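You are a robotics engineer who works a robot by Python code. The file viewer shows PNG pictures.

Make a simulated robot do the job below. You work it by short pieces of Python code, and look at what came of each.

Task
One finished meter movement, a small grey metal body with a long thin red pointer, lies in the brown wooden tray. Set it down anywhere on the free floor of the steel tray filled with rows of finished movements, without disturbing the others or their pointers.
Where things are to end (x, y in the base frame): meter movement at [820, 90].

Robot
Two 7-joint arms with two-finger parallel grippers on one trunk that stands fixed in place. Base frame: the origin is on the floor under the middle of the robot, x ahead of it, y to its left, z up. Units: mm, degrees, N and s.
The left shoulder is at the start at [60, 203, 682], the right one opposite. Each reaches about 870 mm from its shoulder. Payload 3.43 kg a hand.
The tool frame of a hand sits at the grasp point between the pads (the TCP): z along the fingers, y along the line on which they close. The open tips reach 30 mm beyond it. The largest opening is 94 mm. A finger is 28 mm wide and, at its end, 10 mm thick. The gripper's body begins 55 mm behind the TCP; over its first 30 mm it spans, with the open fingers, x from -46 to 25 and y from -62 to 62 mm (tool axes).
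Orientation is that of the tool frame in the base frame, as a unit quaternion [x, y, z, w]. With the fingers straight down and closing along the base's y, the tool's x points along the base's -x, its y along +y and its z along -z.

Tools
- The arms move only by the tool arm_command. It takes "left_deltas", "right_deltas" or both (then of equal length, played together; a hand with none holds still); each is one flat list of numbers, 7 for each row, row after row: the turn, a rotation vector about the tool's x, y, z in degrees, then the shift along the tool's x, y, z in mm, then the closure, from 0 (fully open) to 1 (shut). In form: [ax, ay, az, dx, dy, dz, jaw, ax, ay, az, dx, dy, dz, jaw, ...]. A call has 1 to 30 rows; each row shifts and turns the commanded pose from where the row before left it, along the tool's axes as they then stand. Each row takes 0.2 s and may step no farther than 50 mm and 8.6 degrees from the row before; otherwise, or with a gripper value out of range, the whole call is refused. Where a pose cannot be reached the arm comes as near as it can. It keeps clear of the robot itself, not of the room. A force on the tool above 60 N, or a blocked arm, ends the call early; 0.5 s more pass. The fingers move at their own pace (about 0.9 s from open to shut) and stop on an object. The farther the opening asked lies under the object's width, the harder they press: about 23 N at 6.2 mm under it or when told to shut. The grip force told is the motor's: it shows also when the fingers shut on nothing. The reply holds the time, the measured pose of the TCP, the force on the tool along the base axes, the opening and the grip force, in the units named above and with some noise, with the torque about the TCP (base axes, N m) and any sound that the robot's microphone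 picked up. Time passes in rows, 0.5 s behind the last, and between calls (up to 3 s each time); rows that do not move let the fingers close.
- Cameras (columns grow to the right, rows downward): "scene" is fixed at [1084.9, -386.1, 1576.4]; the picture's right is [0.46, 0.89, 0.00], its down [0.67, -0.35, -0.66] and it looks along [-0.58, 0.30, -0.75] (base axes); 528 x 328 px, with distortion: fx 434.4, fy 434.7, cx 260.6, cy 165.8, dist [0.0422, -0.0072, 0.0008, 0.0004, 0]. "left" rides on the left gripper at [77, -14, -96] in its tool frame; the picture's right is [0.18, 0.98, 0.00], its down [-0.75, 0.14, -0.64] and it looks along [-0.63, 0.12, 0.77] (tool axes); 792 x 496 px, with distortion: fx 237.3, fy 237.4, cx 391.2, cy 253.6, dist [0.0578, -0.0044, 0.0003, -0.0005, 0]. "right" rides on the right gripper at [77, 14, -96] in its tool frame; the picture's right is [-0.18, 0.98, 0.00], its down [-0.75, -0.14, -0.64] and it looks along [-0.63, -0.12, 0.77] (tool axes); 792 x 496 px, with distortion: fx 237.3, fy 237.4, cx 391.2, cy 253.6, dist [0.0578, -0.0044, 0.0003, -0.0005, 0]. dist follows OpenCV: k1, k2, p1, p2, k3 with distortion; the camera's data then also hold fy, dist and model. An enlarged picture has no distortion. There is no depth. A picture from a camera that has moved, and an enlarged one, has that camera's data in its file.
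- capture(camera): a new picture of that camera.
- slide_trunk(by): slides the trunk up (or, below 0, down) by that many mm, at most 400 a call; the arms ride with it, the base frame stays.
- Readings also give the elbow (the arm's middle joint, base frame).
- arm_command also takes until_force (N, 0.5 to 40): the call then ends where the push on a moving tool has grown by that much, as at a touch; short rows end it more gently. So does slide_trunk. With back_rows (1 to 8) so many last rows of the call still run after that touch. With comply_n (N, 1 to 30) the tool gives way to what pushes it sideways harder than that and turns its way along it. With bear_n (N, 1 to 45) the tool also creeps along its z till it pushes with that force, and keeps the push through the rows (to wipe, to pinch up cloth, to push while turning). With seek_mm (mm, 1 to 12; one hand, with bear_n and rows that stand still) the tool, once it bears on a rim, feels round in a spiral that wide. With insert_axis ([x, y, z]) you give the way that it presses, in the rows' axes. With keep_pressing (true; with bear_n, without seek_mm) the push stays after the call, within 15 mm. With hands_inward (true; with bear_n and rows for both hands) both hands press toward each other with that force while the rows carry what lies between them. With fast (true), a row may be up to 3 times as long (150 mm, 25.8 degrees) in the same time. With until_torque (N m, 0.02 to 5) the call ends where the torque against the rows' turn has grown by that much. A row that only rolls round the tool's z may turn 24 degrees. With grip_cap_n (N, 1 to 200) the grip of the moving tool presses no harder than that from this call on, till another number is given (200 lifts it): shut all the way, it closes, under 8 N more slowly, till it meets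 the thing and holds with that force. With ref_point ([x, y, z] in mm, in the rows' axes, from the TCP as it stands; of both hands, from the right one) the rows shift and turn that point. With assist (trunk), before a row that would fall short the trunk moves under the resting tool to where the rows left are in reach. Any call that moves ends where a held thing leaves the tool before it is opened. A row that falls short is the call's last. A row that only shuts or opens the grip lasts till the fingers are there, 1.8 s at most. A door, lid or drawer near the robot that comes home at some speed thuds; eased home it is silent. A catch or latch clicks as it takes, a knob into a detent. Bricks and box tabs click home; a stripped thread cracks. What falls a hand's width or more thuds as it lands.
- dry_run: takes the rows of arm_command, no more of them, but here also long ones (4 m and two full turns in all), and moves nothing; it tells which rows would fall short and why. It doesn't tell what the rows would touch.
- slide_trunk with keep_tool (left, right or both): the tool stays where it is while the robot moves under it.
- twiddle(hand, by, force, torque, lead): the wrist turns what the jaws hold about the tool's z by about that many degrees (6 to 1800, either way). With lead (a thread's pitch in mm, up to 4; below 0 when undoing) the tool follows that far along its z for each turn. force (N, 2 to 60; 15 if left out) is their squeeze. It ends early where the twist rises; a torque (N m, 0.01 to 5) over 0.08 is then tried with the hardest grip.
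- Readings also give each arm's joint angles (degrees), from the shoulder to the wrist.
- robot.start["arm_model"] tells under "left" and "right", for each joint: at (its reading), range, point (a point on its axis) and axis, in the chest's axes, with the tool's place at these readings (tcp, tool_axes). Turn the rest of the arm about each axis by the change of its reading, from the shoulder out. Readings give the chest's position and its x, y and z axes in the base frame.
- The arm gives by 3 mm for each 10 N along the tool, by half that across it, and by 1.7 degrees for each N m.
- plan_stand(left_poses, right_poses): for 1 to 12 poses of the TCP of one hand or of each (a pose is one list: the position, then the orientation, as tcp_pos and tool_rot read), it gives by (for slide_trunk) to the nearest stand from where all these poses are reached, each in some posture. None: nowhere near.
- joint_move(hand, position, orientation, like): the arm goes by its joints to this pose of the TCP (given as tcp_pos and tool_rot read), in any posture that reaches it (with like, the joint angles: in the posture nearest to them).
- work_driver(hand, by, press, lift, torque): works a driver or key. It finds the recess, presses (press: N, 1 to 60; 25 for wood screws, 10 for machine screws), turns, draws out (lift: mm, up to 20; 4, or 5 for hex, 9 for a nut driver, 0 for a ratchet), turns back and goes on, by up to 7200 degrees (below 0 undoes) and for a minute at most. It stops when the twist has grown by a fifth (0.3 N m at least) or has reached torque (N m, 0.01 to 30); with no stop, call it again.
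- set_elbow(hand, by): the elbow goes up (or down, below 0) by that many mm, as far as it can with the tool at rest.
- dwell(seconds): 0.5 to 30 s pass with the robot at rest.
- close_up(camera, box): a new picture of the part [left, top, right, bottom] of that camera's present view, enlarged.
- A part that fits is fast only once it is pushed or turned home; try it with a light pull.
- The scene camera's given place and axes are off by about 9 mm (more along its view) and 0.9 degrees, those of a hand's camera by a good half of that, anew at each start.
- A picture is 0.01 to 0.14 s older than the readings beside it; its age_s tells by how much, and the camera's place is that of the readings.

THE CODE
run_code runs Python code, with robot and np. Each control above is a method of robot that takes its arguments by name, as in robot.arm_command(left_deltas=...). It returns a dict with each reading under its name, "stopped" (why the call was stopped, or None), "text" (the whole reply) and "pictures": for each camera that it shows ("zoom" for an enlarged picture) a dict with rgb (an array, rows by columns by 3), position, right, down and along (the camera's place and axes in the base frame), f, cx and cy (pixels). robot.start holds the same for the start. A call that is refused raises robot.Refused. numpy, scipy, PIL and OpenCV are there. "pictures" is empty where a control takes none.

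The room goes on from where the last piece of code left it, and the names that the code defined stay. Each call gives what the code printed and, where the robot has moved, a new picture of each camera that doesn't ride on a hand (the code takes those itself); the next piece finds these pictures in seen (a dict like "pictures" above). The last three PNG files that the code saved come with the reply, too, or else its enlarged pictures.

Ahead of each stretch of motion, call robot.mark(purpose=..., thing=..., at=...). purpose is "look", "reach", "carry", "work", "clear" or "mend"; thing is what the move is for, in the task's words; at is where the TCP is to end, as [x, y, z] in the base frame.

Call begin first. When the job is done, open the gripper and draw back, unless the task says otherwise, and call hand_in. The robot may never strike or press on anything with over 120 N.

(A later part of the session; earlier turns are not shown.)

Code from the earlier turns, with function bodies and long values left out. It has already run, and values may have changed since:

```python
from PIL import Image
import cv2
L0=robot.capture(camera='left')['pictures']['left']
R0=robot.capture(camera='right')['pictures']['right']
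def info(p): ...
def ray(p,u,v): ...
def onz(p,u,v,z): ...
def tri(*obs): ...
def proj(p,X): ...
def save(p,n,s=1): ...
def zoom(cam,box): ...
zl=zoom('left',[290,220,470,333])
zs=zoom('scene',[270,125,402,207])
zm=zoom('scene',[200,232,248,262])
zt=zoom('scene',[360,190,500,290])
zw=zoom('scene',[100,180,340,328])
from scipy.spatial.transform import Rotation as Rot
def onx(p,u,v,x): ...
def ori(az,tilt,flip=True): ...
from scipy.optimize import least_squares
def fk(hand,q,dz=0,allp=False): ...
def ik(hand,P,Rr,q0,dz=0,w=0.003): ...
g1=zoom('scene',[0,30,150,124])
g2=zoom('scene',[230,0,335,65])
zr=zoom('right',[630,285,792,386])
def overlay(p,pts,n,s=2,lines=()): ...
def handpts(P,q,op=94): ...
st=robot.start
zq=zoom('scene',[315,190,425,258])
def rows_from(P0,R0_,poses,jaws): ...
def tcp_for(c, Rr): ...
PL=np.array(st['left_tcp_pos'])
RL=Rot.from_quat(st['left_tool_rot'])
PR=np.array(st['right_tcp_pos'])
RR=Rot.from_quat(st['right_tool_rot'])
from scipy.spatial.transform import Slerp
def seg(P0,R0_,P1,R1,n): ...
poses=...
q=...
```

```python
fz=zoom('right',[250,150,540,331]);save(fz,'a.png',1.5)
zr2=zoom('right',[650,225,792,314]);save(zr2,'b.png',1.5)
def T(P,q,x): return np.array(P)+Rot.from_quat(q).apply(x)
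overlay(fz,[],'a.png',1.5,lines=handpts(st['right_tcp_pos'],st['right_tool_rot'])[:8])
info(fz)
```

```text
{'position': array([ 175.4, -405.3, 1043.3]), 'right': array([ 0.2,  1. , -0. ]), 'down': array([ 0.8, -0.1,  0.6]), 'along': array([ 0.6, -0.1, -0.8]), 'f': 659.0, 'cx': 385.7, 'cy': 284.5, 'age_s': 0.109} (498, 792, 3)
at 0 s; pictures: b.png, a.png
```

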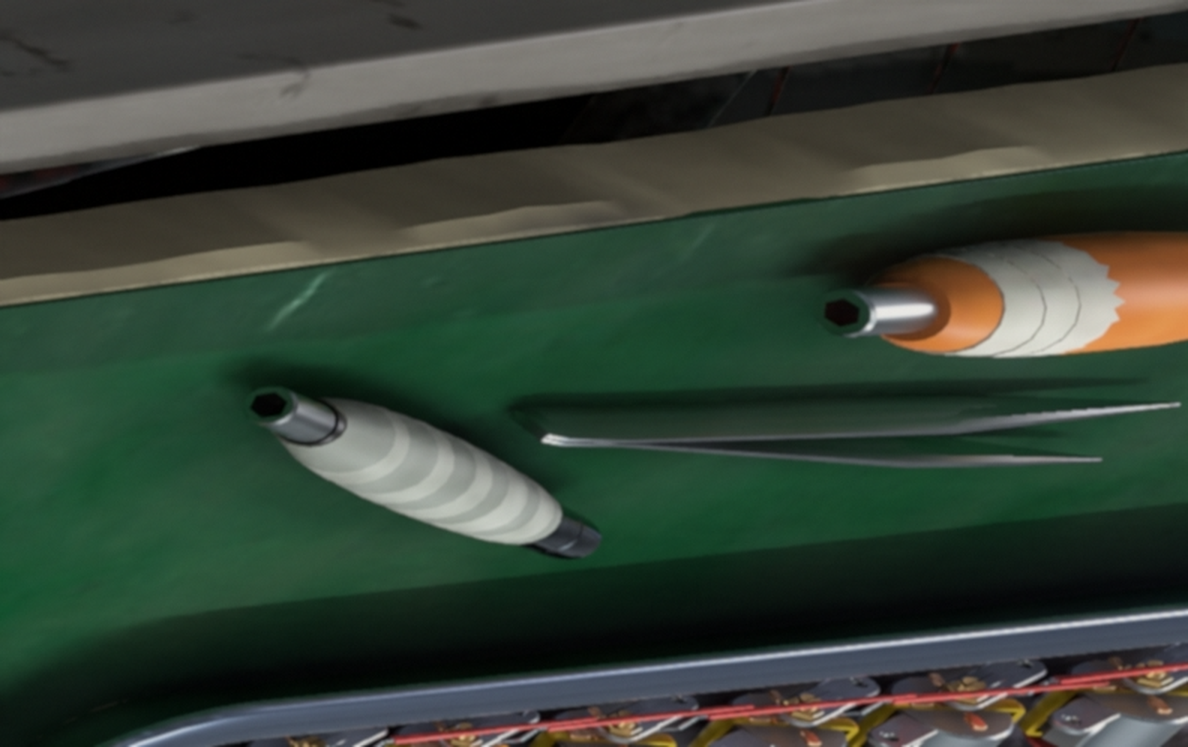

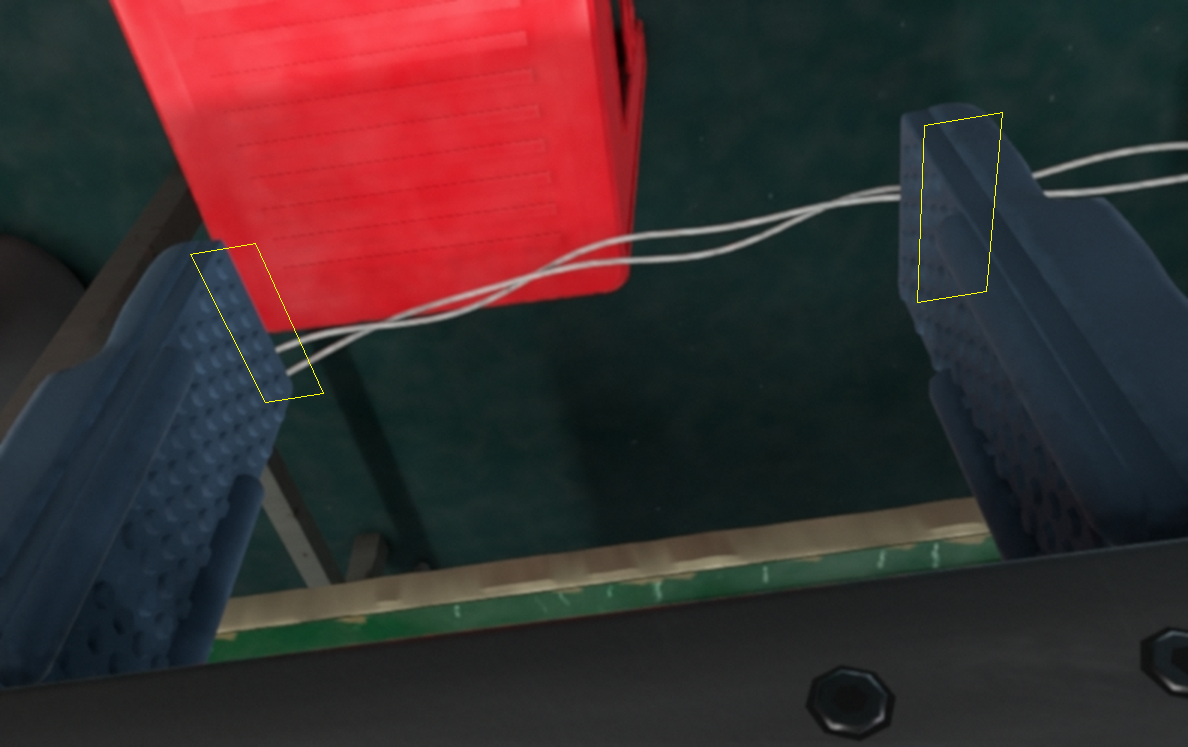

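```python
CAL={'scene':np.zeros(6),'left':np.zeros(6),'right':np.zeros(6)}
def cor(p,cam,c=None):
    c=CAL[cam] if c is None else c
    M=np.c_[p['right'],p['down'],p['along']];M2=M@Rot.from_rotvec(np.radians(c[3:])).as_matrix()
    q=dict(p);q['position']=np.array(p['position'])+M@c[:3];q['right'],q['down'],q['along']=M2.T
    return q
def O(cam,p,u,v,s=1): return (cam,p,(u+.5)/s-.5,(v+.5)/s-.5)
TR=lambda x:T(st['right_tcp_pos'],st['right_tool_rot'],x);TL=lambda x:T(st['left_tcp_pos'],st['left_tool_rot'],x)
KNOWN=[(TR([-13,52,30]),O('scene',g1,654,536,2),1.2),(TR([-13,-52,30]),O('scene',g1,311,637,2),1.2),
(TL([-13,52,30]),O('scene',g2,709,483,2),1.2),(TL([-13,-52,30]),O('scene',g2,331,597,2),1.2),
(TR([13,47,30]),O('right',fz,902,118,1.5),.7),(TR([-13,47,30]),O('right',fz,899,292,1.5),.7),
(TR([13,-47,30]),O('right',fz,223,241,1.5),.7),(TR([-13,-47,30]),O('right',fz,292,385,1.5),.7)]
TIES={'tw0':[O('left',zl,204,233),O('scene',zs,212,302,1.5),O('right',zr2,543,438,1.5)],
'tw1':[O('left',zl,472,290),O('scene',zs,472,239,1.5),O('right',zr2,1179,404,1.5)],
'tw2':[O('left',zl,459,310),O('scene',zs,487,265,1.5),O('right',zr2,1102,459,1.5)],
'tip':[O('left',zl,542,246),O('scene',zs,465,154,1.5)],
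'hexo':[O('left',zl,281,197),O('scene',zs,238,228,1.5),O('right',zr2,842,314,1.5)],
'hexw':[O('scene',zs,68,319,1.5),O('right',zr2,268,406,1.5)],
'nut41':[O('scene',zq,474,436,2),O('right',zr,298,447,1.5)],
'nut21':[O('scene',zq,72,280,2),O('right',zr,203,324,1.5)],
'nut11':[O('scene',zq,120,117,2),O('right',zr,424,224,1.5)]}
def bundle(verbose=True):
    names=list(TIES);cams=['scene','left','right']
    X0=[tri(*[(cor(p,c),u,v) for c,p,u,v in TIES[n]])[0] for n in names]
    def res(o,X,C):
        c,p,u,v=o;q=cor(p,c,C[c]);oo,d=ray(q,u,v);w=X-oo;e=w-d*(w@d)
        return e,np.linalg.norm(w)
    def f(x):
        C={c:x[6*i:6*i+6] for i,c in enumerate(cams)};r=[]
        r+=list(C['scene']/[5,5,8,.5,.5,.5])+list(C['left']/[3,3,4,.3,.3,.3])+list(C['right']/[3,3,4,.3,.3,.3])
        for X,o,s in KNOWN: r+=list(res(o,X,C)[0]/s)
        for i,n in enumerate(names):
            for o in TIES[n]:
                e,d=res(o,x[18+3*i:21+3*i],C);r+=list(e/(0.5 if o[0]=='scene' else .4+d*.0015))
        return np.array(r)
    s=least_squares(f,np.r_[np.concatenate([CAL[c] for c in cams]),np.ravel(X0)],diff_step=None)
    for i,c in enumerate(cams):CAL[c]=s.x[6*i:6*i+6]
    cov=np.sqrt(np.diag(np.linalg.inv(s.jac.T@s.jac)))
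    out={n:s.x[18+3*i:21+3*i] for i,n in enumerate(names)}
    if verbose:
        print('cost',s.cost,'max',np.abs(s.fun).max(),{c:list(np.round(CAL[c],2)) for c in cams})
        for i,n in enumerate(names):print(n,out[n],cov[18+3*i:21+3*i])
    return out
B=bundle()
zmc=cor(zm,'scene');ztc=cor(zt,'scene')
for z in(780,785,790):print('body top',onz(zmc,218,151,z))
for n,(u,v,z) in dict(red1=(152,360,770),red2=(243,322,770),c1=(120,590,760),c2=(808,240,760),rim=(600,465,778)).items(): print(n,onz(ztc,u/2,v/2,z))
```

```text
cost 4.078324693977952 max 1.2305916263932495 {'scene': [np.float64(1.09), np.float64(1.26), np.float64(7.52), np.float64(-0.17), np.float64(0.46), np.float64(-0.62)], 'left': [np.float64(-0.28), np.float64(0.02), np.float64(1.53), np.float64(0.01), np.float64(-0.02), np.float64(-0.06)], 'right': [np.float64(3.62), np.float64(0.54), np.float64(3.04), np.float64(0.01), np.float64(0.05), np.float64(0.03)]}
tw0 [543.2  29.8 764.7] [1.5 1.4 2. ]
tw1 [560.2 145.4 760.8] [1.5 1.7 2.1]
tw2 [574.5 142.7 760.7] [1.5 1.8 2.2]
tip [523.  166.9 766.1] [1.6 1.8 2.2]
hexo [515.5  59.1 766.6] [1.5 1.4 2. ]
hexw [524.6 -25.8 764.6] [1.5 1.3 2. ]
nut41 [745.   55.  766.6] [1.6 2.  2.8]
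nut21 [670.   -3.2 768.6] [1.5 1.7 2.4]
nut11 [635.7  32.5 767.5] [1.6 1.7 2.4]
body top [ 635.7 -234.5  780. ]
body top [ 638.5 -235.4  785. ]
body top [ 641.3 -236.3  790. ]
red1 [772.4  53.4 770. ]
red2 [774.4  88.4 770. ]
c1 [829.4   0.9 760. ]
c2 [831.9 284.3 760. ]
rim [869.  150.3 778. ]
at 0 s; pictures: none, as the robot has not moved
```

```python
TH=54;AZ=78
Rp=ori(AZ,TH)
def smooth(s): return s*s*(3-2*s)
def bez(pts,s):
    pts=[np.array(p,float) for p in pts]
    while len(pts)>1: pts=[a+(b-a)*s for a,b in zip(pts,pts[1:])]
    return pts[0]
def tiltR(az,t): return Rot.from_rotvec(np.radians(t)*np.array([np.sin(np.radians(az)),-np.cos(np.radians(az)),0]))
print(((tiltR(AZ,TH)*ori(AZ,0)).inv()*Rp).magnitude())
PRE=tcp_for([632,-260,820],Rp);print(PRE)
N=22;reach=[]
for i in range(1,N+1):
    s=smooth(i/N)*0.8+0.2*i/N
    reach.append((bez([PR,[400,-385,945],[590,-305,915],PRE],s),tiltR(45+(AZ-45)*s,TH*s)*ori(180+(AZ-180)*s,0)))
jaws=[0.52*min(1,i/12) for i in range(1,N+1)]
rw=rows_from(PR,RR,reach,jaws);A=np.array(rw).reshape(-1,7)
print(np.linalg.norm(A[:,:3],axis=1).max(),np.linalg.norm(A[:,3:6],axis=1).max())
print(robot.dry_run(right_deltas=rw)['text'])
q=np.array(st['right_joint angles'])
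for P,Rr in reach:
    q,e=ik('right',P,Rr,q,dz=13);pts=fk('right',q,13,allp=True)[2];print(P,q,round(e,1),pts[3],pts[5])
```

```text
1.6653345369377348e-16
[ 628.7 -275.7  849. ]
7.62052371610438 30.514304793407725
every row is in reach
[ 256.7 -415.8  947. ] [ 54.6 -21.2  22.6  83.5  -8.3 104.9 -34.3] 0.0 [  17.7 -239.1 1035.3] [ 254.8 -417.8 1152. ]
[ 267.1 -413.5  946.8] [ 55.2 -20.1  23.9  82.7  -7.2 104.6 -30.8] 0.0 [  22.4 -243.2 1035.4] [ 262.2 -418.6 1151.6]
[ 281.3 -410.   946.3] [ 55.9 -18.7  25.8  81.6  -5.7 104.2 -25.9] 0.0 [  28.8 -249.3 1035.3] [ 272.5 -419.6 1150.9]
[ 299.1 -405.5  945.5] [ 56.6 -16.7  28.3  80.2  -4.2 103.6 -19.8] 0.0 [  36.8 -257.4 1034.7] [ 285.6 -420.8 1149.5]
[ 320.1 -399.7  944.2] [ 57.1 -14.3  31.2  78.5  -2.7 102.9 -12.4] 0.0 [  46.3 -268.1 1033.4] [ 301.5 -421.9 1147.2]
[ 343.8 -392.8  942.4] [ 57.3 -11.2  34.5  76.6  -1.7 101.9  -3.9] 0.0 [  57.2 -281.5 1030.8] [ 319.9 -423.  1143.8]
[ 369.6 -384.9  939.9] [ 56.6  -7.4  38.   74.5  -1.3 100.8   5.8] 0.0 [  70.  -297.9 1026.5] [ 340.5 -424.  1139. ]
[ 396.9 -375.9  936.7] [54.8 -2.9 41.1 72.1 -1.6 99.5 16.3] 0.0 [  85.2 -316.5 1019.8] [ 363.1 -424.9 1132.8]
[ 425.1 -366.2  932.6] [51.8  2.  43.3 69.4 -2.5 98.1 27. ] 0.0 [ 103.3 -335.  1010.8] [ 387.  -425.7 1125. ]
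[ 453.5 -355.9  927.7] [47.9  7.  44.2 66.5 -3.5 96.7 37.2] 0.0 [ 124.2 -350.9 1000.1] [ 411.8 -426.4 1115.6]
[ 481.1 -345.4  922. ] [43.9 11.9 44.1 63.4 -4.  95.5 46.7] 0.0 [ 146.8 -362.6  988.5] [ 436.8 -427.1 1104.7]
[ 507.5 -334.9  915.5] [40.1 16.5 43.5 60.2 -4.  94.4 55.3] 0.0 [ 169.9 -370.3  976.2] [ 461.4 -427.8 1092.3]
[ 531.8 -324.7  908.4] [36.8 20.8 42.6 56.8 -3.4 93.5 63.1] 0.0 [ 192.3 -374.6  963.7] [ 484.9 -428.6 1078.7]
[ 553.7 -315.1  900.6] [34.  24.8 41.7 53.5 -2.4 92.9 70.1] 0.0 [ 213.3 -376.6  951. ] [ 506.8 -429.4 1064.2]
[ 572.7 -306.4  892.6] [31.8 28.5 40.9 50.4 -1.1 92.6 76.4] 0.0 [ 232.3 -376.8  938.5] [ 526.6 -430.4 1049.2]
[ 588.7 -298.7  884.4] [30.1 31.9 40.2 47.6  0.4 92.4 82.2] 0.0 [ 248.8 -376.2  926.3] [ 544.  -431.5 1034. ]
[ 601.5 -292.1  876.4] [28.9 34.8 39.7 45.1  2.  92.4 87.3] 0.0 [ 262.7 -375.2  915.1] [ 558.7 -432.7 1019.2]
[ 611.5 -286.6  868.8] [28.1 37.2 39.3 43.2  3.5 92.5 91.8] 0.0 [ 273.8 -374.4  905.1] [ 570.7 -434.  1005.3]
[ 618.8 -282.3  861.9] [27.6 39.2 39.1 41.8  4.9 92.6 95.5] 0.0 [ 282.2 -373.8  896.7] [ 580.1 -435.3  992.8]
[ 623.8 -279.1  856.1] [27.4 40.7 38.9 41.   6.2 92.7 98.5] 0.0 [ 288.1 -373.7  890. ] [ 587.  -436.4  982.4]
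[ 627.  -276.9  851.7] [ 27.3  41.7  38.9  40.5   7.1  92.7 100.7] 0.0 [ 292.  -373.8  885.3] [ 591.6 -437.3  974.4]
[ 628.7 -275.7  849. ] [ 27.3  42.3  38.8  40.3   7.7  92.7 102. ] 0.0 [ 294.1 -374.   882.6] [ 594.3 -437.9  969.5]
at 0 s; pictures: scene
```

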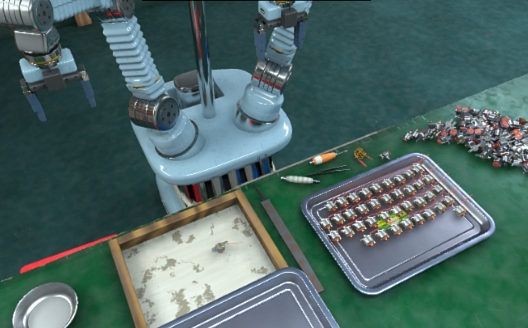

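```python
robot.mark(purpose='reach',thing='meter movement',at=[float(x) for x in PRE])
r=robot.slide_trunk(by=13);print(r['text'])
P0=np.array(r['right_tcp_pos']);Rr0=Rot.from_quat(r['right_tool_rot'])
reach=[]
for i in range(1,N+1):
    s=smooth(i/N)*0.8+0.2*i/N
    reach.append((bez([P0,[400,-385,950],[590,-305,915],PRE],s),tiltR(45+(AZ-45)*s,TH*s)*ori(180+(AZ-180)*s,0)))
r=robot.arm_command(right_deltas=rows_from(P0,Rr0,reach,jaws));print(r['text'])
r1=r
H1=robot.capture(camera='right')['pictures']['right'];save(H1,'a.png',1.5)
u,v=proj(cor(H1,'right'),[638,-230,782]);print(u,v)
H1z=zoom('right',[int(u-70),int(v-48),int(u+70),int(v+40)]);save(H1z,'b.png',1.5)
S1z=zoom('scene',[160,200,265,265]);save(S1z,'c.png',2)
```

```text
clock: 0.7
left_tcp_pos: [300.9, 84.1, 990.1]
left_tool_rot: [0.0, 1.0, 0.001, 0.0]
left_ft_force: [0.1, -0.7, -0.2]
left_torque: [-0.02, 0.01, 0.0]
left_opening: 94.0
left_gripper_force: 0.1
left_joint angles: [-43.9, 4.9, 6.4, 74.9, -14.6, 115.1, 45.9]
left_elbow: [103.2, 273.7, 1029.2]
right_tcp_pos: [249.7, -418.2, 960.4]
right_tool_rot: [-0.001, 1.0, 0.0, 0.0]
right_ft_force: [0.0, 0.1, 0.1]
right_torque: [0.0, -0.02, -0.01]
right_opening: 94.0
right_gripper_force: 0.1
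right_joint angles: [54.3, -20.8, 22.4, 80.4, -9.5, 107.8, -36.2]
right_elbow: [15.9, -241.0, 1033.3]
trunk travel left (down, up): [-250.0, 0.0]
chest position: [0.4, 0.4, 693.7]
chest axes: [[1.0, 0.0, -0.0011], [0.0, 1.0, 0.0005], [0.0011, -0.0005, 1.0]]
clock: 6.3
left_tcp_pos: [300.8, 83.7, 990.5]
left_tool_rot: [0.0, 1.0, 0.001, 0.0]
left_ft_force: [-1.0, -0.2, 0.1]
left_torque: [-0.02, -0.01, 0.01]
left_opening: 94.0
left_gripper_force: 0.1
left_joint angles: [-44.0, 4.8, 6.6, 74.7, -14.6, 115.3, 46.1]
left_elbow: [105.7, 273.1, 1028.4]
right_tcp_pos: [630.2, -275.7, 849.7]
right_tool_rot: [0.693, 0.56, 0.354, -0.285]
right_ft_force: [0.1, -0.3, -0.3]
right_torque: [0.03, 0.02, -0.02]
right_opening: 44.8
right_gripper_force: 0.0
right_joint angles: [28.0, 42.1, 40.6, 40.5, 6.6, 92.7, 102.6]
right_elbow: [291.7, -375.5, 881.9]
right joints allow a turn about the tool's z of: [70.0, -290.0]
trunk travel left (down, up): [-250.0, 0.0]
chest position: [1.4, -0.6, 693.2]
chest axes: [[1.0, 0.0, -0.0023], [0.0, 1.0, 0.0008], [0.0023, -0.0008, 1.0]]
390.7554126422951 215.08064802116405
at 6 s; pictures: scene, a.png, b.png, c.png
```

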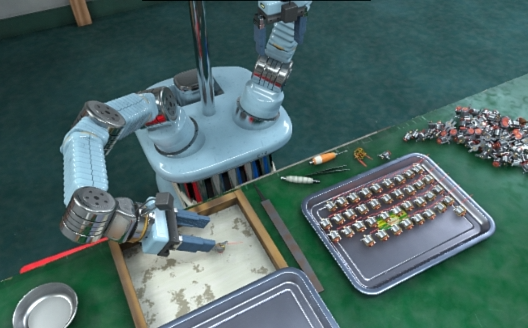

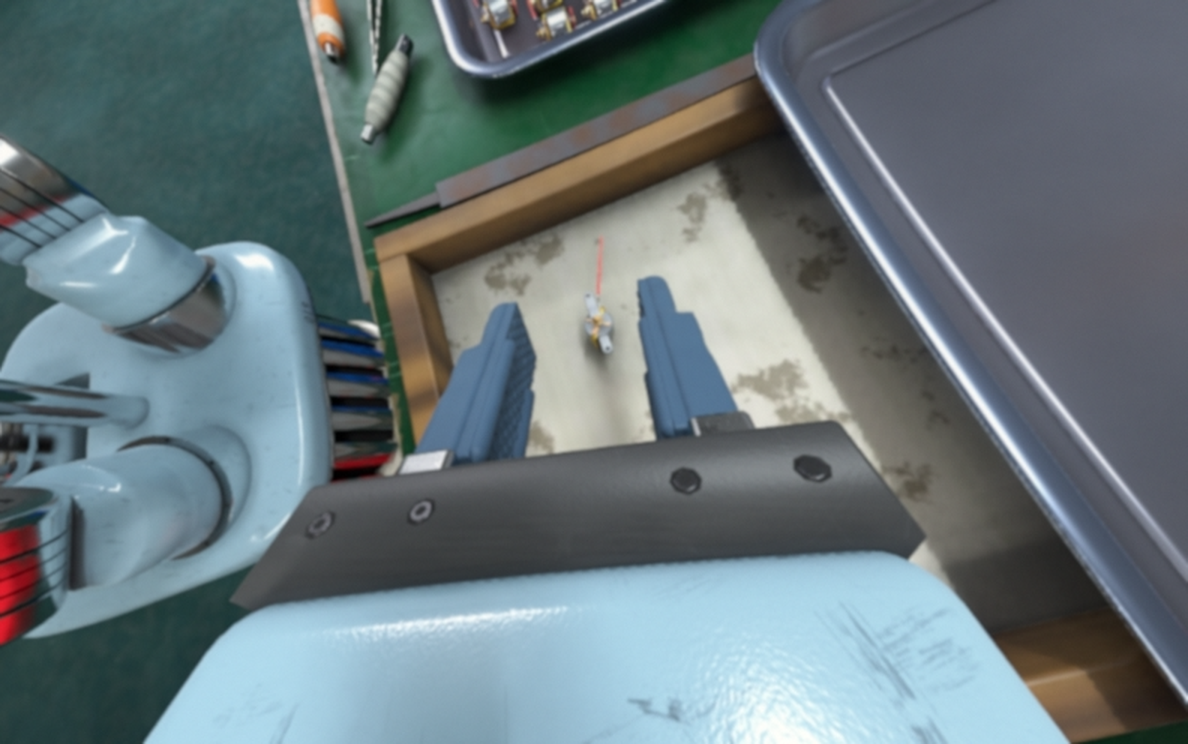

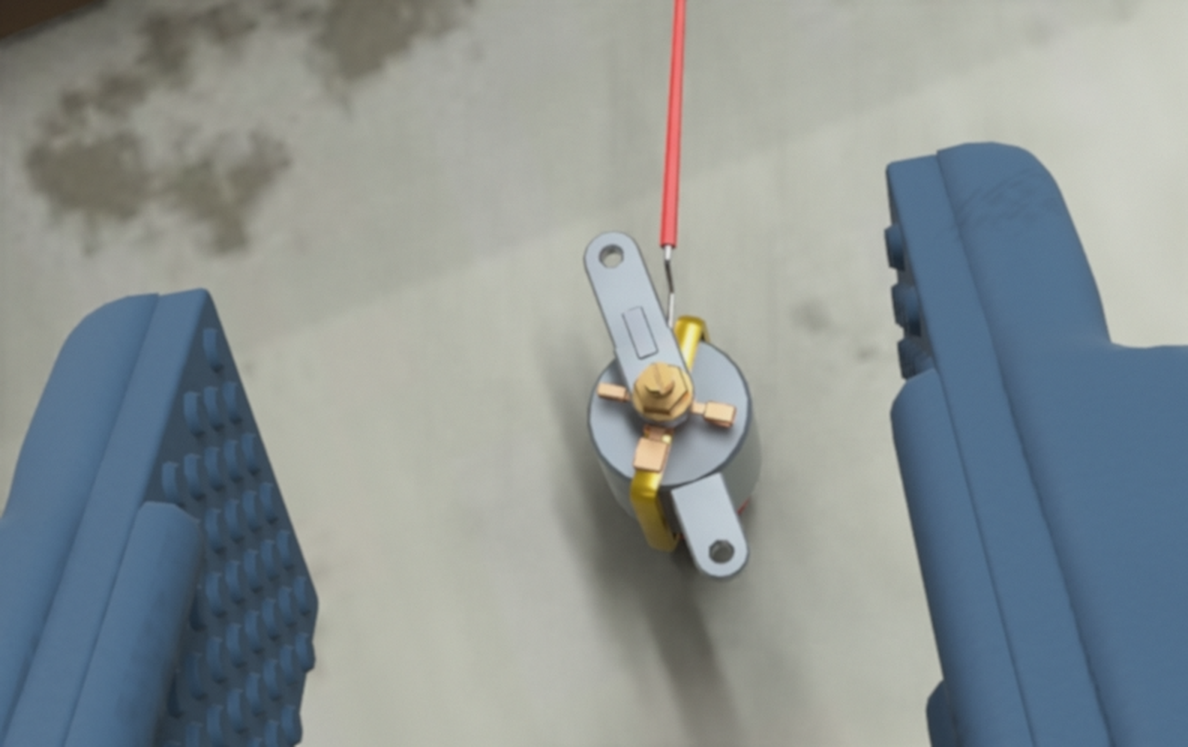

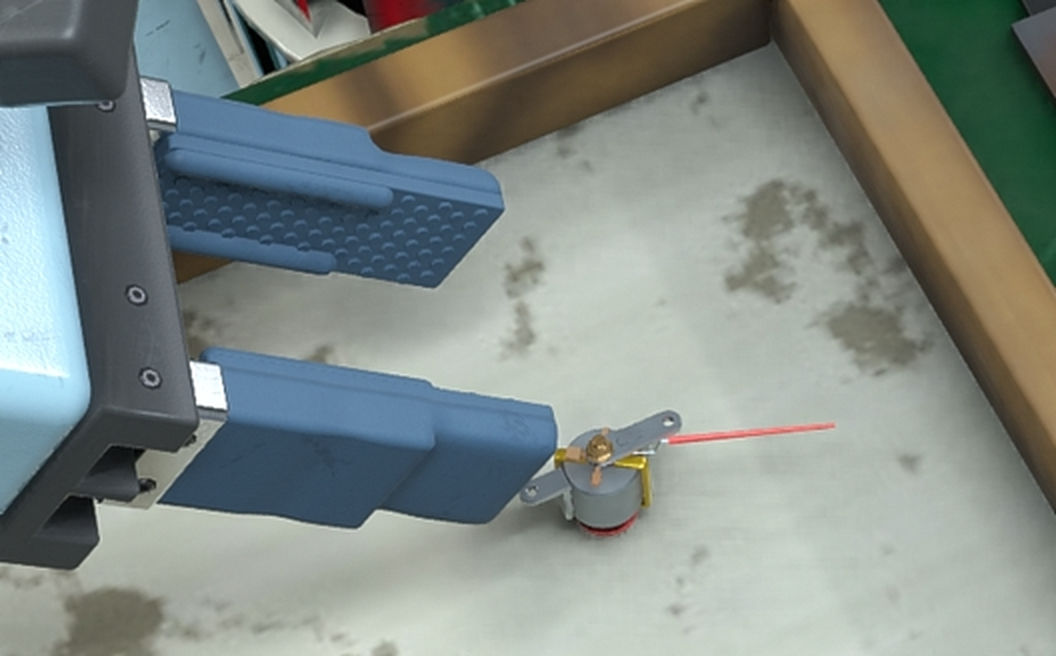

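```python
def toolpose(p,cam='right'):
    # tool pose from the hand camera's given pose (finer than the rounded quaternion)
    M=np.c_[p['right'],p['down'],p['along']]
    Rt=M@MC.T;return np.array(p['position'])-Rt@PC,Rot.from_matrix(Rt)
MC=Rot.from_quat(r1['right_tool_rot']).as_matrix().T@np.c_[H1['right'],H1['down'],H1['along']]
PC=Rot.from_quat(r1['right_tool_rot']).inv().apply(H1['position']-np.array(r1['right_tcp_pos']))
print(PC,np.round(MC,3).tolist(),H1['position'],H1z['position'])
T1=lambda x:T(r1['right_tcp_pos'],r1['right_tool_rot'],x)
KNOWN+=[(T1([13,-22.4,30]),O('scene',S1z,503,207,2),.9),(T1([-13,-22.4,30]),O('scene',S1z,437,288,2),.9),(T1([13,22.4,30]),O('scene',S1z,552,407,2),.9),
(T1([13,-22.9,30]),O('right',H1z,206,290,1.5),.7),(T1([-13,-22.9,30]),O('right',H1z,318,603,1.5),.7),(T1([13,22.9,30]),O('right',H1z,888,166,1.5),.7)]
TIES.update({'hole_up':[O('scene',zm,582,213,2),O('right',H1z,611,256,1.5)],
'hole_lo':[O('scene',zm,285,364,2),O('right',H1z,721,551,1.5)],
'screw':[O('scene',zm,429,251,2),O('right',H1z,659,381,1.5)],
'bodytop':[O('scene',zm,436,302,2),O('right',H1z,669,413,1.5)],
'ptr0':[O('scene',zm,583,255,2),O('right',H1z,668,245,1.5)],
'spot1':[O('scene',zm,648,497,2),O('right',H1z,808,316,1.5)],
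'spot2':[O('scene',zm,606,560,2),O('right',H1z,866,353,1.5)]})
B=bundle()
H1a=zoom('right',[190,0,450,162]);save(H1a,'a.png',1.5)
H1b=zoom('right',[280,90,520,240]);save(H1b,'b.png',1.5)
```

```text
[ 76.3  14.1 -97.3] [[-0.183, -0.753, -0.631], [0.983, -0.139, -0.12], [0.002, -0.643, 0.766]] [ 636.7 -311.8  968.6] [ 636.7 -311.8  968.6]
cost 18.171496084049707 max 2.1233740500137395 {'scene': [np.float64(6.32), np.float64(6.24), np.float64(4.33), np.float64(0.03), np.float64(0.25), np.float64(-0.66)], 'left': [np.float64(0.3), np.float64(0.38), np.float64(1.99), np.float64(-0.01), np.float64(0.02), np.float64(-0.07)], 'right': [np.float64(2.82), np.float64(0.95), np.float64(3.4), np.float64(0.04), np.float64(0.09), np.float64(0.04)]}
tw0 [544.8  30.8 763.8] [1.4 1.3 1.8]
tw1 [561.7 146.6 760. ] [1.4 1.6 1.9]
tw2 [576.1 143.9 759.8] [1.4 1.6 1.9]
tip [524.2 168.1 765.3] [1.5 1.7 1.9]
hexo [516.9  60.1 765.7] [1.4 1.3 1.7]
hexw [526.2 -24.9 763.5] [1.4 1.1 1.8]
nut41 [747.4  56.3 765.6] [1.4 1.8 2.5]
nut21 [672.2  -2.1 767.5] [1.4 1.4 2.2]
nut11 [637.7  33.6 766.5] [1.4 1.5 2.1]
hole_up [ 643.  -220.2  791.5] [0.7 0.7 1.6]
hole_lo [ 643.3 -250.7  788.1] [0.7 0.6 1.7]
screw [ 643.  -235.7  795.9] [0.7 0.7 1.6]
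bodytop [ 643.2 -235.5  787.2] [0.7 0.7 1.7]
ptr0 [ 648.3 -222.4  793.5] [0.7 0.7 1.6]
spot1 [ 660.7 -222.6  768.4] [0.7 0.7 1.7]
spot2 [ 664.9 -228.8  768.3] [0.7 0.7 1.7]
at 6 s; pictures: a.png, b.png
```

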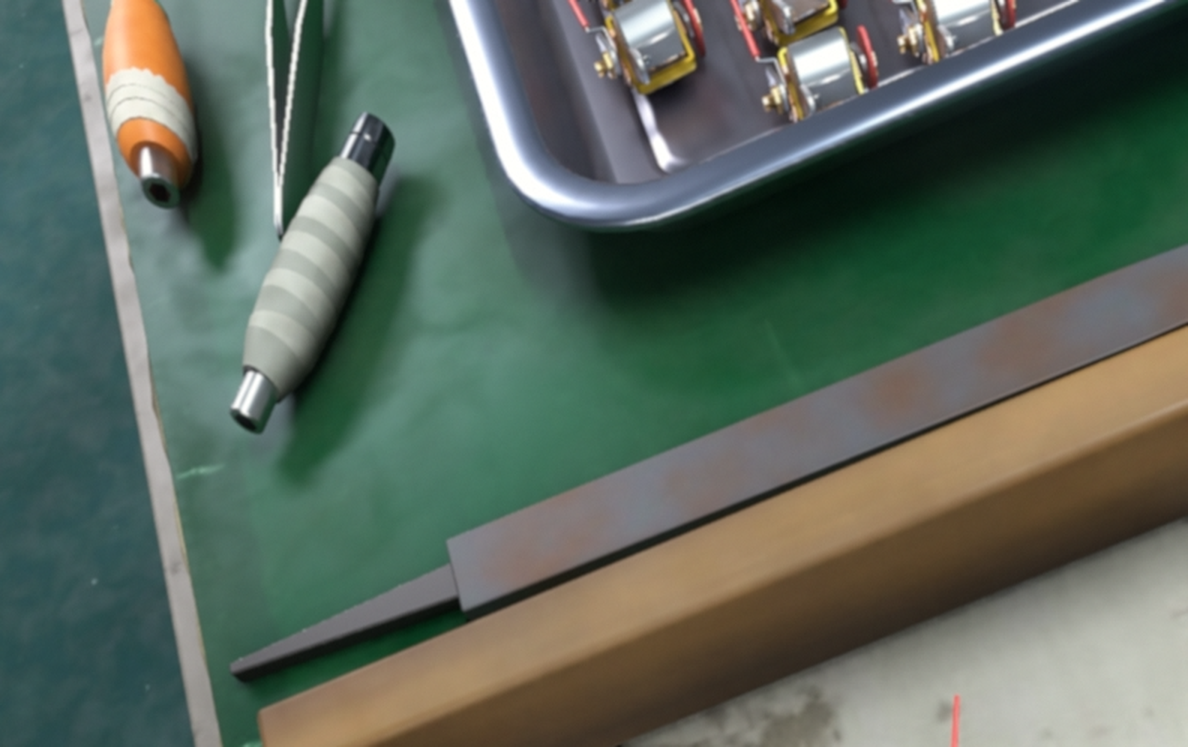

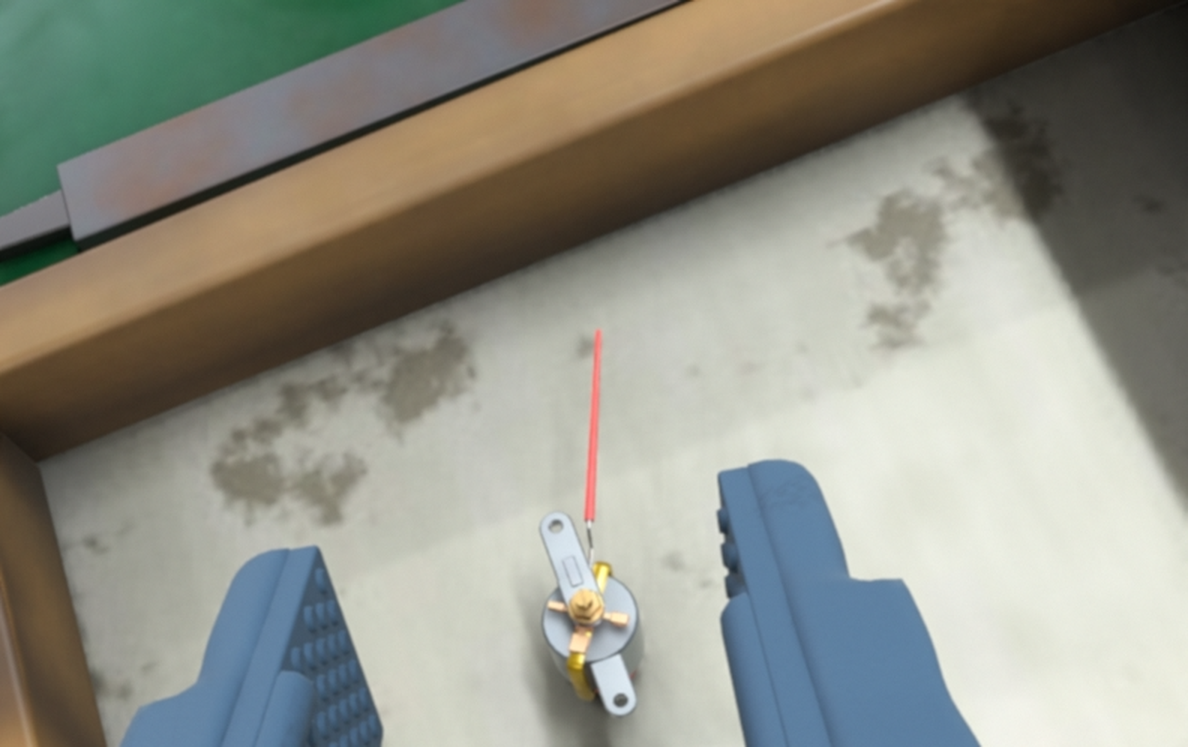

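```python
TIES['tw0'].append(O('right',H1a,279,236,1.5));TIES['hexo'].append(O('right',H1a,161,191,1.5));TIES['hexw'].append(O('right',H1a,246,419,1.5))
TIES['nut11'].append(O('right',H1a,600,68,1.5));TIES['nut21'].append(O('right',H1a,767,103,1.5))
TIES.update({'ptr1':[O('scene',zm,945,221,2),O('right',H1b,598,330,1.5)],
'wfloor':[O('scene',S1z,773,42,2),O('right',H1b,39,463,1.5)],
'wtop':[O('scene',zw,615,45,2),O('right',H1a,260,711,1.5)],
'file':[O('scene',zw,742,89,2),O('right',H1a,448,540,1.5)],
'spot3':[O('scene',S1z,908,462,2),O('right',H1b,586,346,1.5)]})
B=bundle()
print('tcp from cam',H1['position']-Rot.from_quat(r1['right_tool_rot']).apply([77,14,-96]),r1['right_tcp_pos'],PRE)
print('rot err',np.degrees((Rp.inv()*Rot.from_quat(r1['right_tool_rot'])).as_rotvec()))
```

```text
cost 20.71674413801143 max 2.182353518596492 {'scene': [np.float64(5.92), np.float64(3.68), np.float64(2.78), np.float64(-0.13), np.float64(0.29), np.float64(-0.67)], 'left': [np.float64(0.22), np.float64(1.05), np.float64(2.02), np.float64(-0.06), np.float64(0.02), np.float64(-0.07)], 'right': [np.float64(3.04), np.float64(0.39), np.float64(2.62), np.float64(-0.26), np.float64(-0.02), np.float64(-0.0)]}
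tw0 [546.   30.8 764.1] [1.  1.2 1.3]
tw1 [562.8 146.7 760.4] [1.1 1.5 1.4]
tw2 [577.2 144.  760.3] [1.1 1.5 1.4]
tip [525.4 168.2 765.6] [1.2 1.6 1.6]
hexo [518.1  60.1 766. ] [1.  1.2 1.3]
hexw [527.6 -25.  764.4] [1.  1.  1.3]
nut41 [748.8  56.  767. ] [1.1 1.6 1.9]
nut21 [673.6  -2.3 768.8] [0.8 1.2 1.3]
nut11 [639.   33.5 767.5] [0.9 1.3 1.3]
hole_up [ 642.8 -219.9  790.3] [0.7 0.7 1.5]
hole_lo [ 643.1 -250.6  786.9] [0.7 0.6 1.7]
screw [ 642.8 -235.4  794.9] [0.7 0.7 1.6]
bodytop [ 643.  -235.3  786. ] [0.7 0.7 1.6]
ptr0 [ 648.2 -222.1  792.4] [0.7 0.7 1.5]
spot1 [ 660.6 -222.3  767. ] [0.7 0.7 1.6]
spot2 [ 664.8 -228.6  766.9] [0.6 0.7 1.5]
ptr1 [ 660.5 -190.5  792.9] [0.6 0.8 1.4]
wfloor [ 549.8 -153.   765.9] [1.3 1.  2.1]
wtop [ 533.8 -136.9  792.8] [1.3 1.  1.9]
file [568.3 -80.6 762.3] [1.1 1.1 1.8]
spot3 [ 660.6 -174.   766. ] [0.7 0.8 1.5]
tcp from cam [ 630.  -277.1  849.9] [630.2, -275.7, 849.7] [ 628.7 -275.7  849. ]
rot err [-0.2  0.   0. ]
at 6 s; pictures: none, as the robot has not moved
```

```python
def hd(az): return np.array([np.cos(np.radians(az)),np.sin(np.radians(az)),0])
def pose_for(base,az,t,s=2,h=7):  # base: point under the movement's axis, at its foot
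    Rr=ori(az,t);return tcp_for(np.array(base,float)+hd(az)*s+[0,0,h],Rr),Rr
OB=np.array([643,-235.3,766.5])
for t in (53,55):
  for azg in (20,26,32):
    poses=[pose_for(OB,80,t),pose_for(OB+[0,3,45],79,t)]
    for s in np.linspace(.15,1,7): poses.append(pose_for(bez([OB+[0,3,45],[660,-130,850],[760,50,830],[797,84,795]],s),79+(azg-79)*s,t))
    for x in (808,811,814,817,820,823): poses.append(pose_for([x,88,763],azg,t))
    print(t,azg,robot.dry_run(right_deltas=rows_from(PRE,Rp,poses,0.52))['text'][:170])
    q=np.array(r1['right_joint angles'])
    for k,(P,Rr) in enumerate(poses):
        q,e=ik('right',P,Rr,q,dz=12.7)
        if k in(8,9,11,13):print('   ',k+1,q,round(e,1),fk('right',q,12.7,allp=True)[2][3])
```

```text
53 20 right hand would fall short: row 9, 10, 11, 12, 13, 14, 15 (row 9: joint 7 at its end (1 is at the shoulder); short by 7.0 mm and 2.0 degrees; no clear posture reaches th
    9 [ -35.6   77.7 -106.7   16.1   89.2   59.   172. ] 2.4 [351.2 -77.2 829.3]
    10 [ -34.3   80.4 -106.9   15.8   90.4   56.4  172. ] 1.8 [357.7 -75.8 812.8]
    12 [ -33.7   80.5 -106.8   15.1   90.6   55.4  172. ] 5.7 [359.6 -78.6 811.1]
    14 [ -33.1   80.7 -106.7   14.5   90.8   54.4  172. ] 9.7 [361.3 -81.  809.4]
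53 26 right hand would fall short: row 9, 10, 11, 12, 13, 14, 15 (row 9: joint 7 at its end (1 is at the shoulder); short by 5.0 mm and 1.0 degrees; no clear posture reaches th
    9 [-29.2  69.6 -26.4  12.6  12.5  53.2 172. ] 2.7 [358.8 -95.1 828.5]
    10 [-28.4  72.6 -29.7  12.6  16.7  50.5 171. ] 2.1 [364.8 -92.9 812.1]
    12 [-29.5  73.8 -45.4  12.6  33.6  50.3 168.7] 6.1 [365.7 -93.7 810.5]
    14 [-31.   77.3 -81.   12.6  71.   52.4 165.2] 10.2 [366.6 -94.4 808.9]
53 32 right hand would fall short: row 9, 10, 11, 12, 13, 14, 15 (row 9: the arm is stretched; short by 14.0 mm and 3.0 degrees; no clear posture reaches the last pose from her
    9 [-25.4  68.7  -5.9  12.6  -1.7  53.6 165.8] 4.9 [ 362.2 -103.7  827.5]
    10 [-24.4  71.5  -5.5  12.6  -1.5  50.9 165.1] 4.3 [ 368.1 -101.6  811.2]
    12 [-24.2  71.7  -5.4  12.6  -1.3  49.9 164.8] 8.4 [ 368.9 -102.2  809.6]
    14 [-24.   71.9  -5.4  12.6  -1.2  48.9 164.6] 12.5 [ 369.7 -102.7  808. ]
55 20 right hand would fall short: row 13, 14, 15 (row 13: joint 7 at its end (1 is at the shoulder); short by 4.0 mm and 0.0 degrees; no clear posture reaches the last pose fr
    9 [-38.5  68.8 -56.9  25.7  38.9  46.8 172. ] 0.0 [335.  -71.2 855.2]
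    10 [-37.6  71.2 -56.   26.7  39.6  43.5 171.2] 0.0 [340.9 -67.6 841.3]
    12 [ -33.9   80.2 -101.9   15.2   85.8   53.5  172. ] 0.3 [359.5 -77.9 810.6]
    14 [ -33.1   80.9 -106.5   14.5   90.7   53.2  172. ] 4.3 [361.5 -80.6 808.3]
55 26 right hand would fall short: row 13, 14, 15 (row 13: joint 7 at its end (1 is at the shoulder); short by 5.0 mm and 0.0 degrees; no clear posture reaches the last pose fr
    9 [-30.3  64.1 -19.5  24.6   5.3  45.1 172. ] 0.0 [ 345.7 -101.1  858.4]
    10 [-29.3  66.4 -19.   25.6   5.7  41.7 171.4] 0.0 [352.1 -98.9 845.1]
    12 [-27.1  72.5 -20.3  12.6   7.5  48.1 171.7] 0.8 [366.2 -93.9 809.4]
    14 [-27.9  73.2 -30.9  12.6  19.   47.4 169.9] 4.9 [367.1 -94.6 807.7]
55 32 right hand would fall short: row 11, 12, 13, 14, 15 (row 11: the arm is stretched; short by 4.0 mm and 0.0 degrees; no clear posture reaches the last pose from here; it d
    9 [-23.2  66.6   9.1  17.4 -16.9  50.3 168.1] 0.0 [ 360.2 -112.2  837.7]
    10 [-22.1  68.5   9.2  19.4 -16.8  46.4 167.8] 0.0 [ 365.7 -113.   826. ]
    12 [-21.   72.2  22.3  12.6 -29.8  49.5 168. ] 3.2 [ 369.6 -102.8  808.4]
    14 [-17.5  75.5  65.7  12.6 -74.6  52.3 171.6] 7.3 [ 370.4 -103.4  806.8]
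at 6 s; pictures: scene
```

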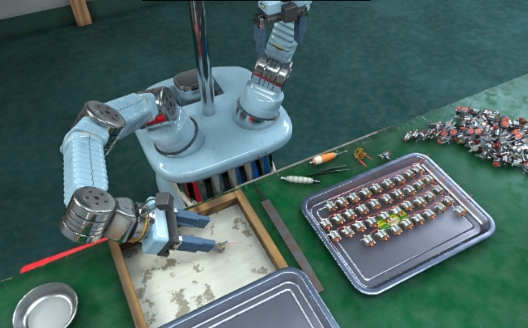

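```python
zqc=cor(zq,'scene');zrc=cor(zr,'right')
tips=[(345,322),(450,260),(578,225),(692,180),(650,350),(780,303),(907,240),(253,201),(355,143)]
im=np.array(Image.fromarray(zr['rgb']).resize((792*3,498*3),Image.LANCZOS))
for k,(u,v) in enumerate(tips):
    for z in (770,775,780,785,790):
        a=(proj(zrc,onz(zqc,u/2,v/2,z))+.5)*3
        cv2.circle(im,(int(a[0]),int(a[1])),3,(0,255,0) if z!=780 else (0,255,255),-1)
    cv2.putText(im,str(k),(int(a[0])-16,int(a[1])+14),0,.6,(255,255,0),2)
Image.fromarray(im[540:1080,500:1800]).save('a.png')
for t in (56,57):
  for azg in (23,26):
    poses=[pose_for(OB,80,t),pose_for(OB+[0,3,45],79,t)]
    for s in np.linspace(.15,1,7): poses.append(pose_for(bez([OB+[0,3,45],[660,-130,850],[760,50,830],[797,80,795]],s),79+(azg-79)*s,t))
    for x in (808,811,814,817,820,823): poses.append(pose_for([x,86,763],azg,t))
    print(t,azg,robot.dry_run(right_deltas=rows_from(PRE,Rp,poses,0.52))['text'][:170])
```

```text
56 23 right hand would fall short: row 15 (row 15: joint 7 at its end (1 is at the shoulder); short by 4.0 mm and 0.0 degrees; no clear posture reaches the last pose from here;
56 26 right hand would fall short: row 14, 15 (row 14: joint 7 at its end (1 is at the shoulder); short by 3.0 mm and 0.0 degrees; no clear posture reaches the last pose from h
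57 23 every row is in reach
57 26 every row is in reach
at 6 s; pictures: scene, a.png
```

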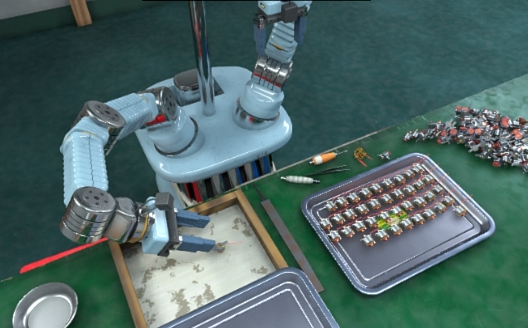

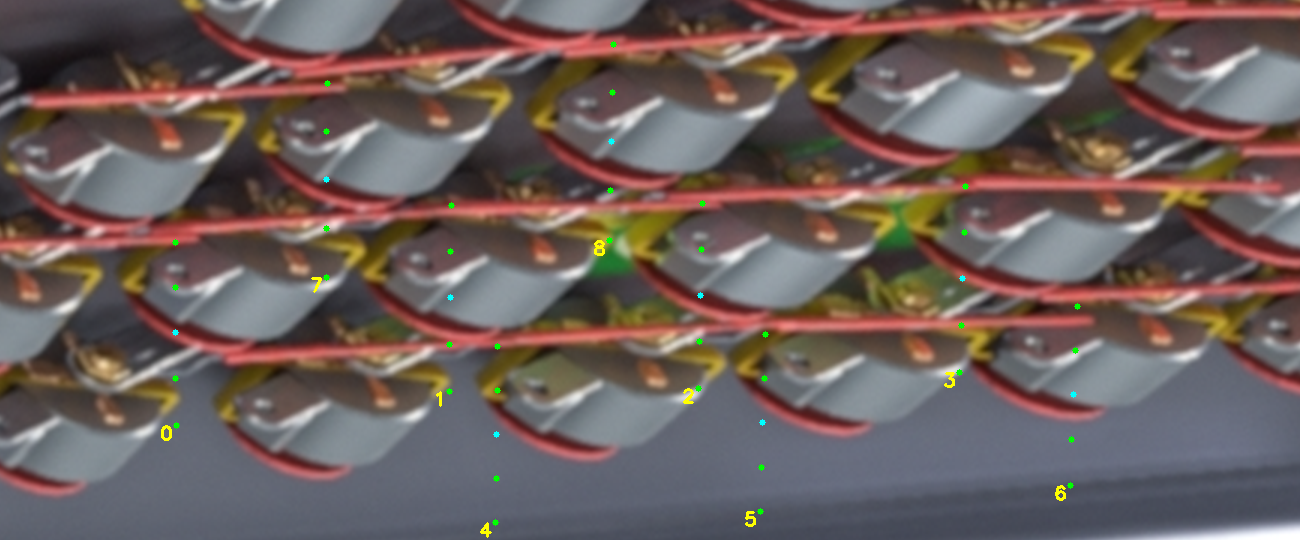

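```python
TH=57
GP,GR=pose_for(OB,80,TH)
P0=np.array([630.0,-276.3,849.8])
n=8;app=[]
sl=Slerp([0,1],Rot.concatenate([Rp,GR]))
for i in range(1,n+1):
    s=smooth(i/n)*.8+.2*i/n
    app.append((bez([P0,GP-hd(80)*10+[0,0,22],GP],s),sl(min(1,s*1.3))))
robot.mark(purpose='reach',thing='meter movement',at=[float(x) for x in GP])
r2=robot.arm_command(right_deltas=rows_from(P0,Rp,app,list(np.linspace(.54,.64,n))));print(GP);print(r2['text'])
H2=zoom('right',[325,165,465,253]);save(H2,'a.png',1.5)
S2=zoom('scene',[180,222,260,272]);save(S2,'b.png',2)
print('tcp from cam',H2['position']-Rot.from_quat(r2['right_tool_rot']).apply([77,14,-96]))
```

```text
[ 640.3 -250.6  801.6]
clock: 8.4
left_tcp_pos: [300.8, 83.7, 990.5]
left_tool_rot: [0.0, 1.0, 0.001, 0.0]
left_ft_force: [0.3, 0.1, -0.4]
left_torque: [0.03, -0.02, 0.0]
left_opening: 94.0
left_gripper_force: 0.1
left_joint angles: [-44.0, 4.8, 6.6, 74.7, -14.6, 115.3, 46.1]
left_elbow: [105.7, 273.1, 1028.4]
right_tcp_pos: [638.7, -249.0, 802.1]
right_tool_rot: [0.674, 0.565, 0.365, -0.306]
right_ft_force: [0.1, -0.3, -0.1]
right_torque: [-0.04, 0.0, -0.01]
right_opening: 33.9
right_gripper_force: 0.1
right_joint angles: [30.8, 43.4, 41.4, 50.7, 9.0, 84.2, 97.6]
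right_elbow: [290.1, -386.0, 872.1]
right joints allow a turn about the tool's z of: [80.0, -290.0]
trunk travel left (down, up): [-250.0, 0.0]
chest position: [1.4, -0.6, 693.2]
chest axes: [[1.0, 0.0, -0.0023], [0.0, 1.0, 0.0008], [0.0023, -0.0008, 1.0]]
tcp from cam [ 639.9 -251.   801.7]
at 8 s; pictures: scene, a.png, b.png
```

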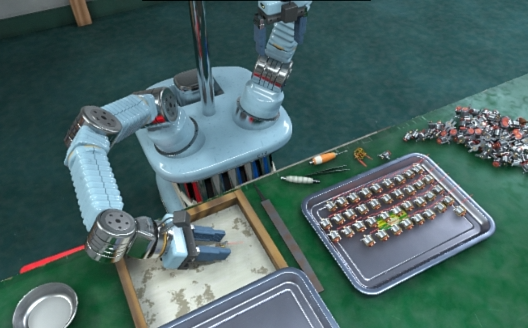

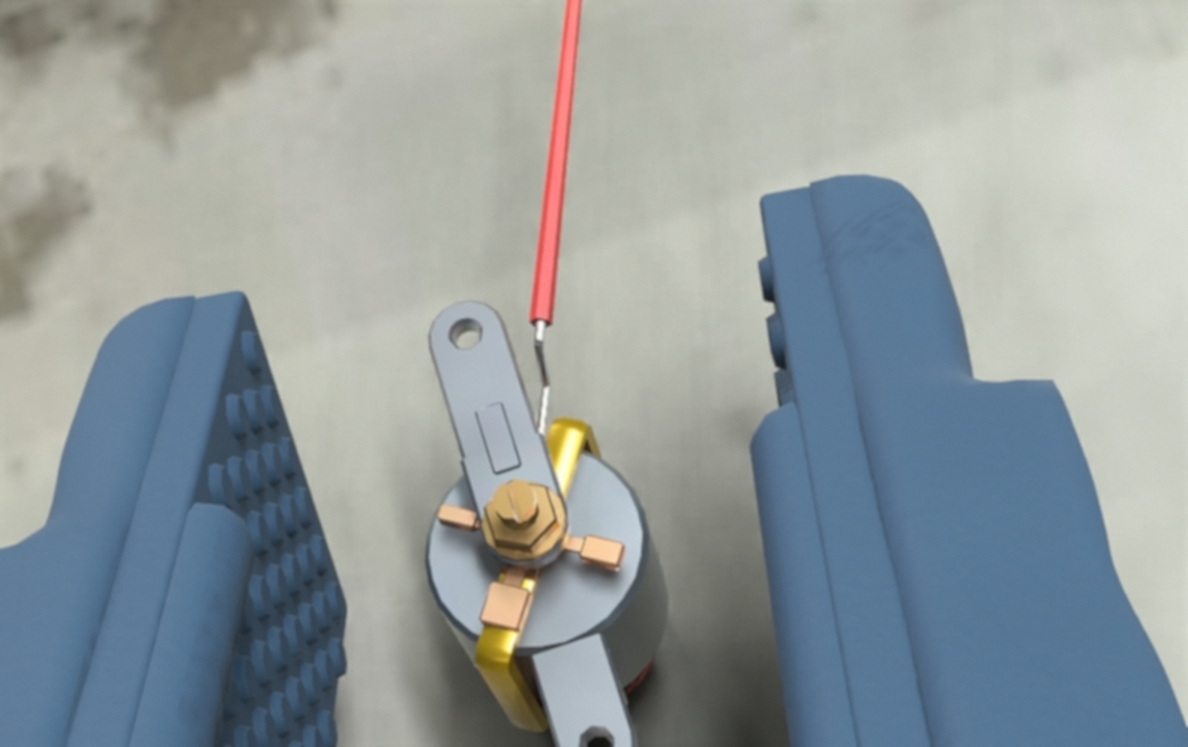

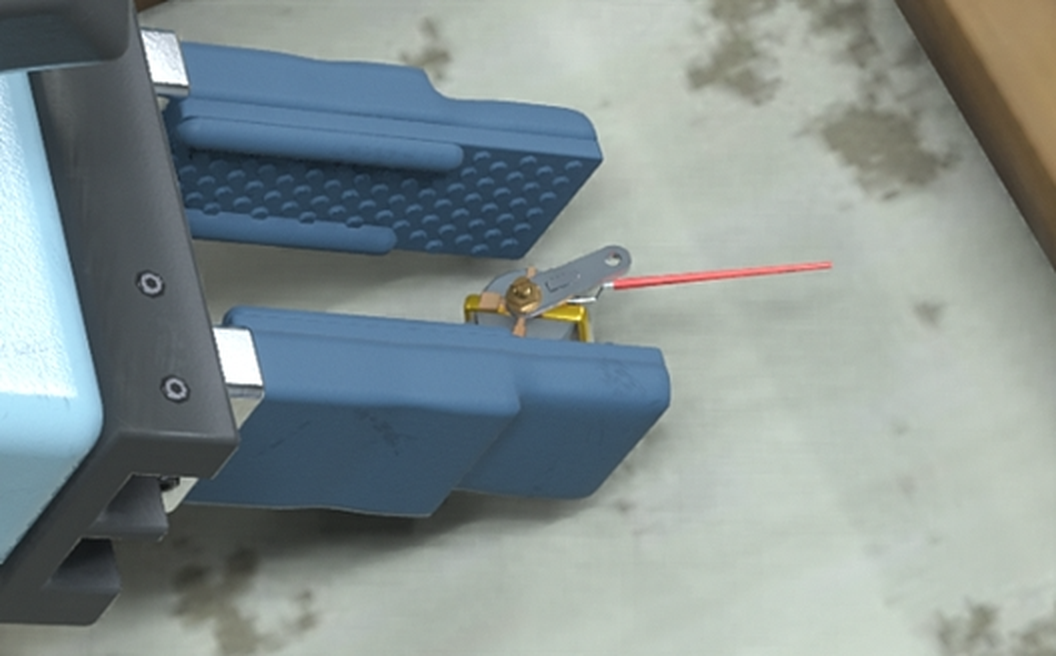

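```python
def intool(p,X):
    M=np.c_[p['right'],p['down'],p['along']];Rt=M@MC.T
    Pt=np.array(p['position'])-Rt@np.array([77,14,-96.]);return Rt.T@(np.array(X)-Pt)
def tri2(*obs): return tri(*[(cor(p,c),u,v) for c,p,u,v in obs])
for n,a,b in [('hole',(465,333),(614,260)),('screw',(516,497),(522,286)),('ptr0',(541,320),(612,286)),('fingtop',(242,293),(602,157)),('fingbot',(347,610),(526,260)),('fingtopR',(762,197),(662,349))]:
    X,e=tri2(O('right',H2,*a,1.5),O('scene',S2,*b,2));print(n,X,e,intool(H2,X))
X,e=tri2(O('right',H2,536,548,1.5),O('scene',zm,436,302,2));print('bodytop',X,e,intool(H2,X))
```

```text
hole [ 643.  -219.7  790.8] [0.3, 0.3] [ 7.9 -2.8 32.1]
screw [ 643.4 -235.2  795.5] [0.4, 0.4] [ 3.5  0.3 16.8]
ptr0 [ 648.4 -222.3  793.3] [0.5, 0.5] [ 9.2  3.  29.4]
fingtop [ 629.6 -215.4  798.2] [0.0, 0.0] [ 15.1 -16.7  29.6]
fingbot [ 627.  -228.9  773.5] [0.1, 0.1] [-13.1 -16.9  31.5]
fingtopR [ 664.6 -221.1  797.6] [0.2, 0.2] [14.9 18.7 30.5]
bodytop [ 643.2 -235.1  786.7] [0.3, 0.3] [-3.8  0.1 21.6]
at 8 s; pictures: none, as the robot has not moved
```

```python
r3=robot.arm_command(right_deltas=[0,0,0,0,0,0,1],grip_cap_n=6);print('\n'.join(l for l in r3['text'].split('\n') if not l.startswith('left')))
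H3=zoom('right',[325,165,465,253]);save(H3,'a.png',1.5)
S3=zoom('scene',[180,222,260,272]);save(S3,'b.png',2)
```

```text
clock: 10.1
right_tcp_pos: [639.1, -249.6, 802.0]
right_tool_rot: [0.674, 0.563, 0.365, -0.308]
right_ft_force: [0.2, 0.7, 1.7]
right_mean force: [-0.04, -0.22, 0.36]
right_torque: [0.05, 0.02, 0.0]
right_opening: 15.1
right_gripper_force: 5.8
right_joint angles: [30.6, 43.6, 41.4, 50.3, 9.2, 84.5, 97.9]
right_elbow: [293.6, -385.5, 873.0]
right joints allow a turn about the tool's z of: [80.0, -290.0]
trunk travel left (down, up): [-250.0, 0.0]
chest position: [1.3, -0.5, 693.3]
chest axes: [[1.0, 0.0, -0.0021], [0.0, 1.0, 0.0007], [0.0021, -0.0007, 1.0]]
at 10 s; pictures: scene, a.png, b.png
```

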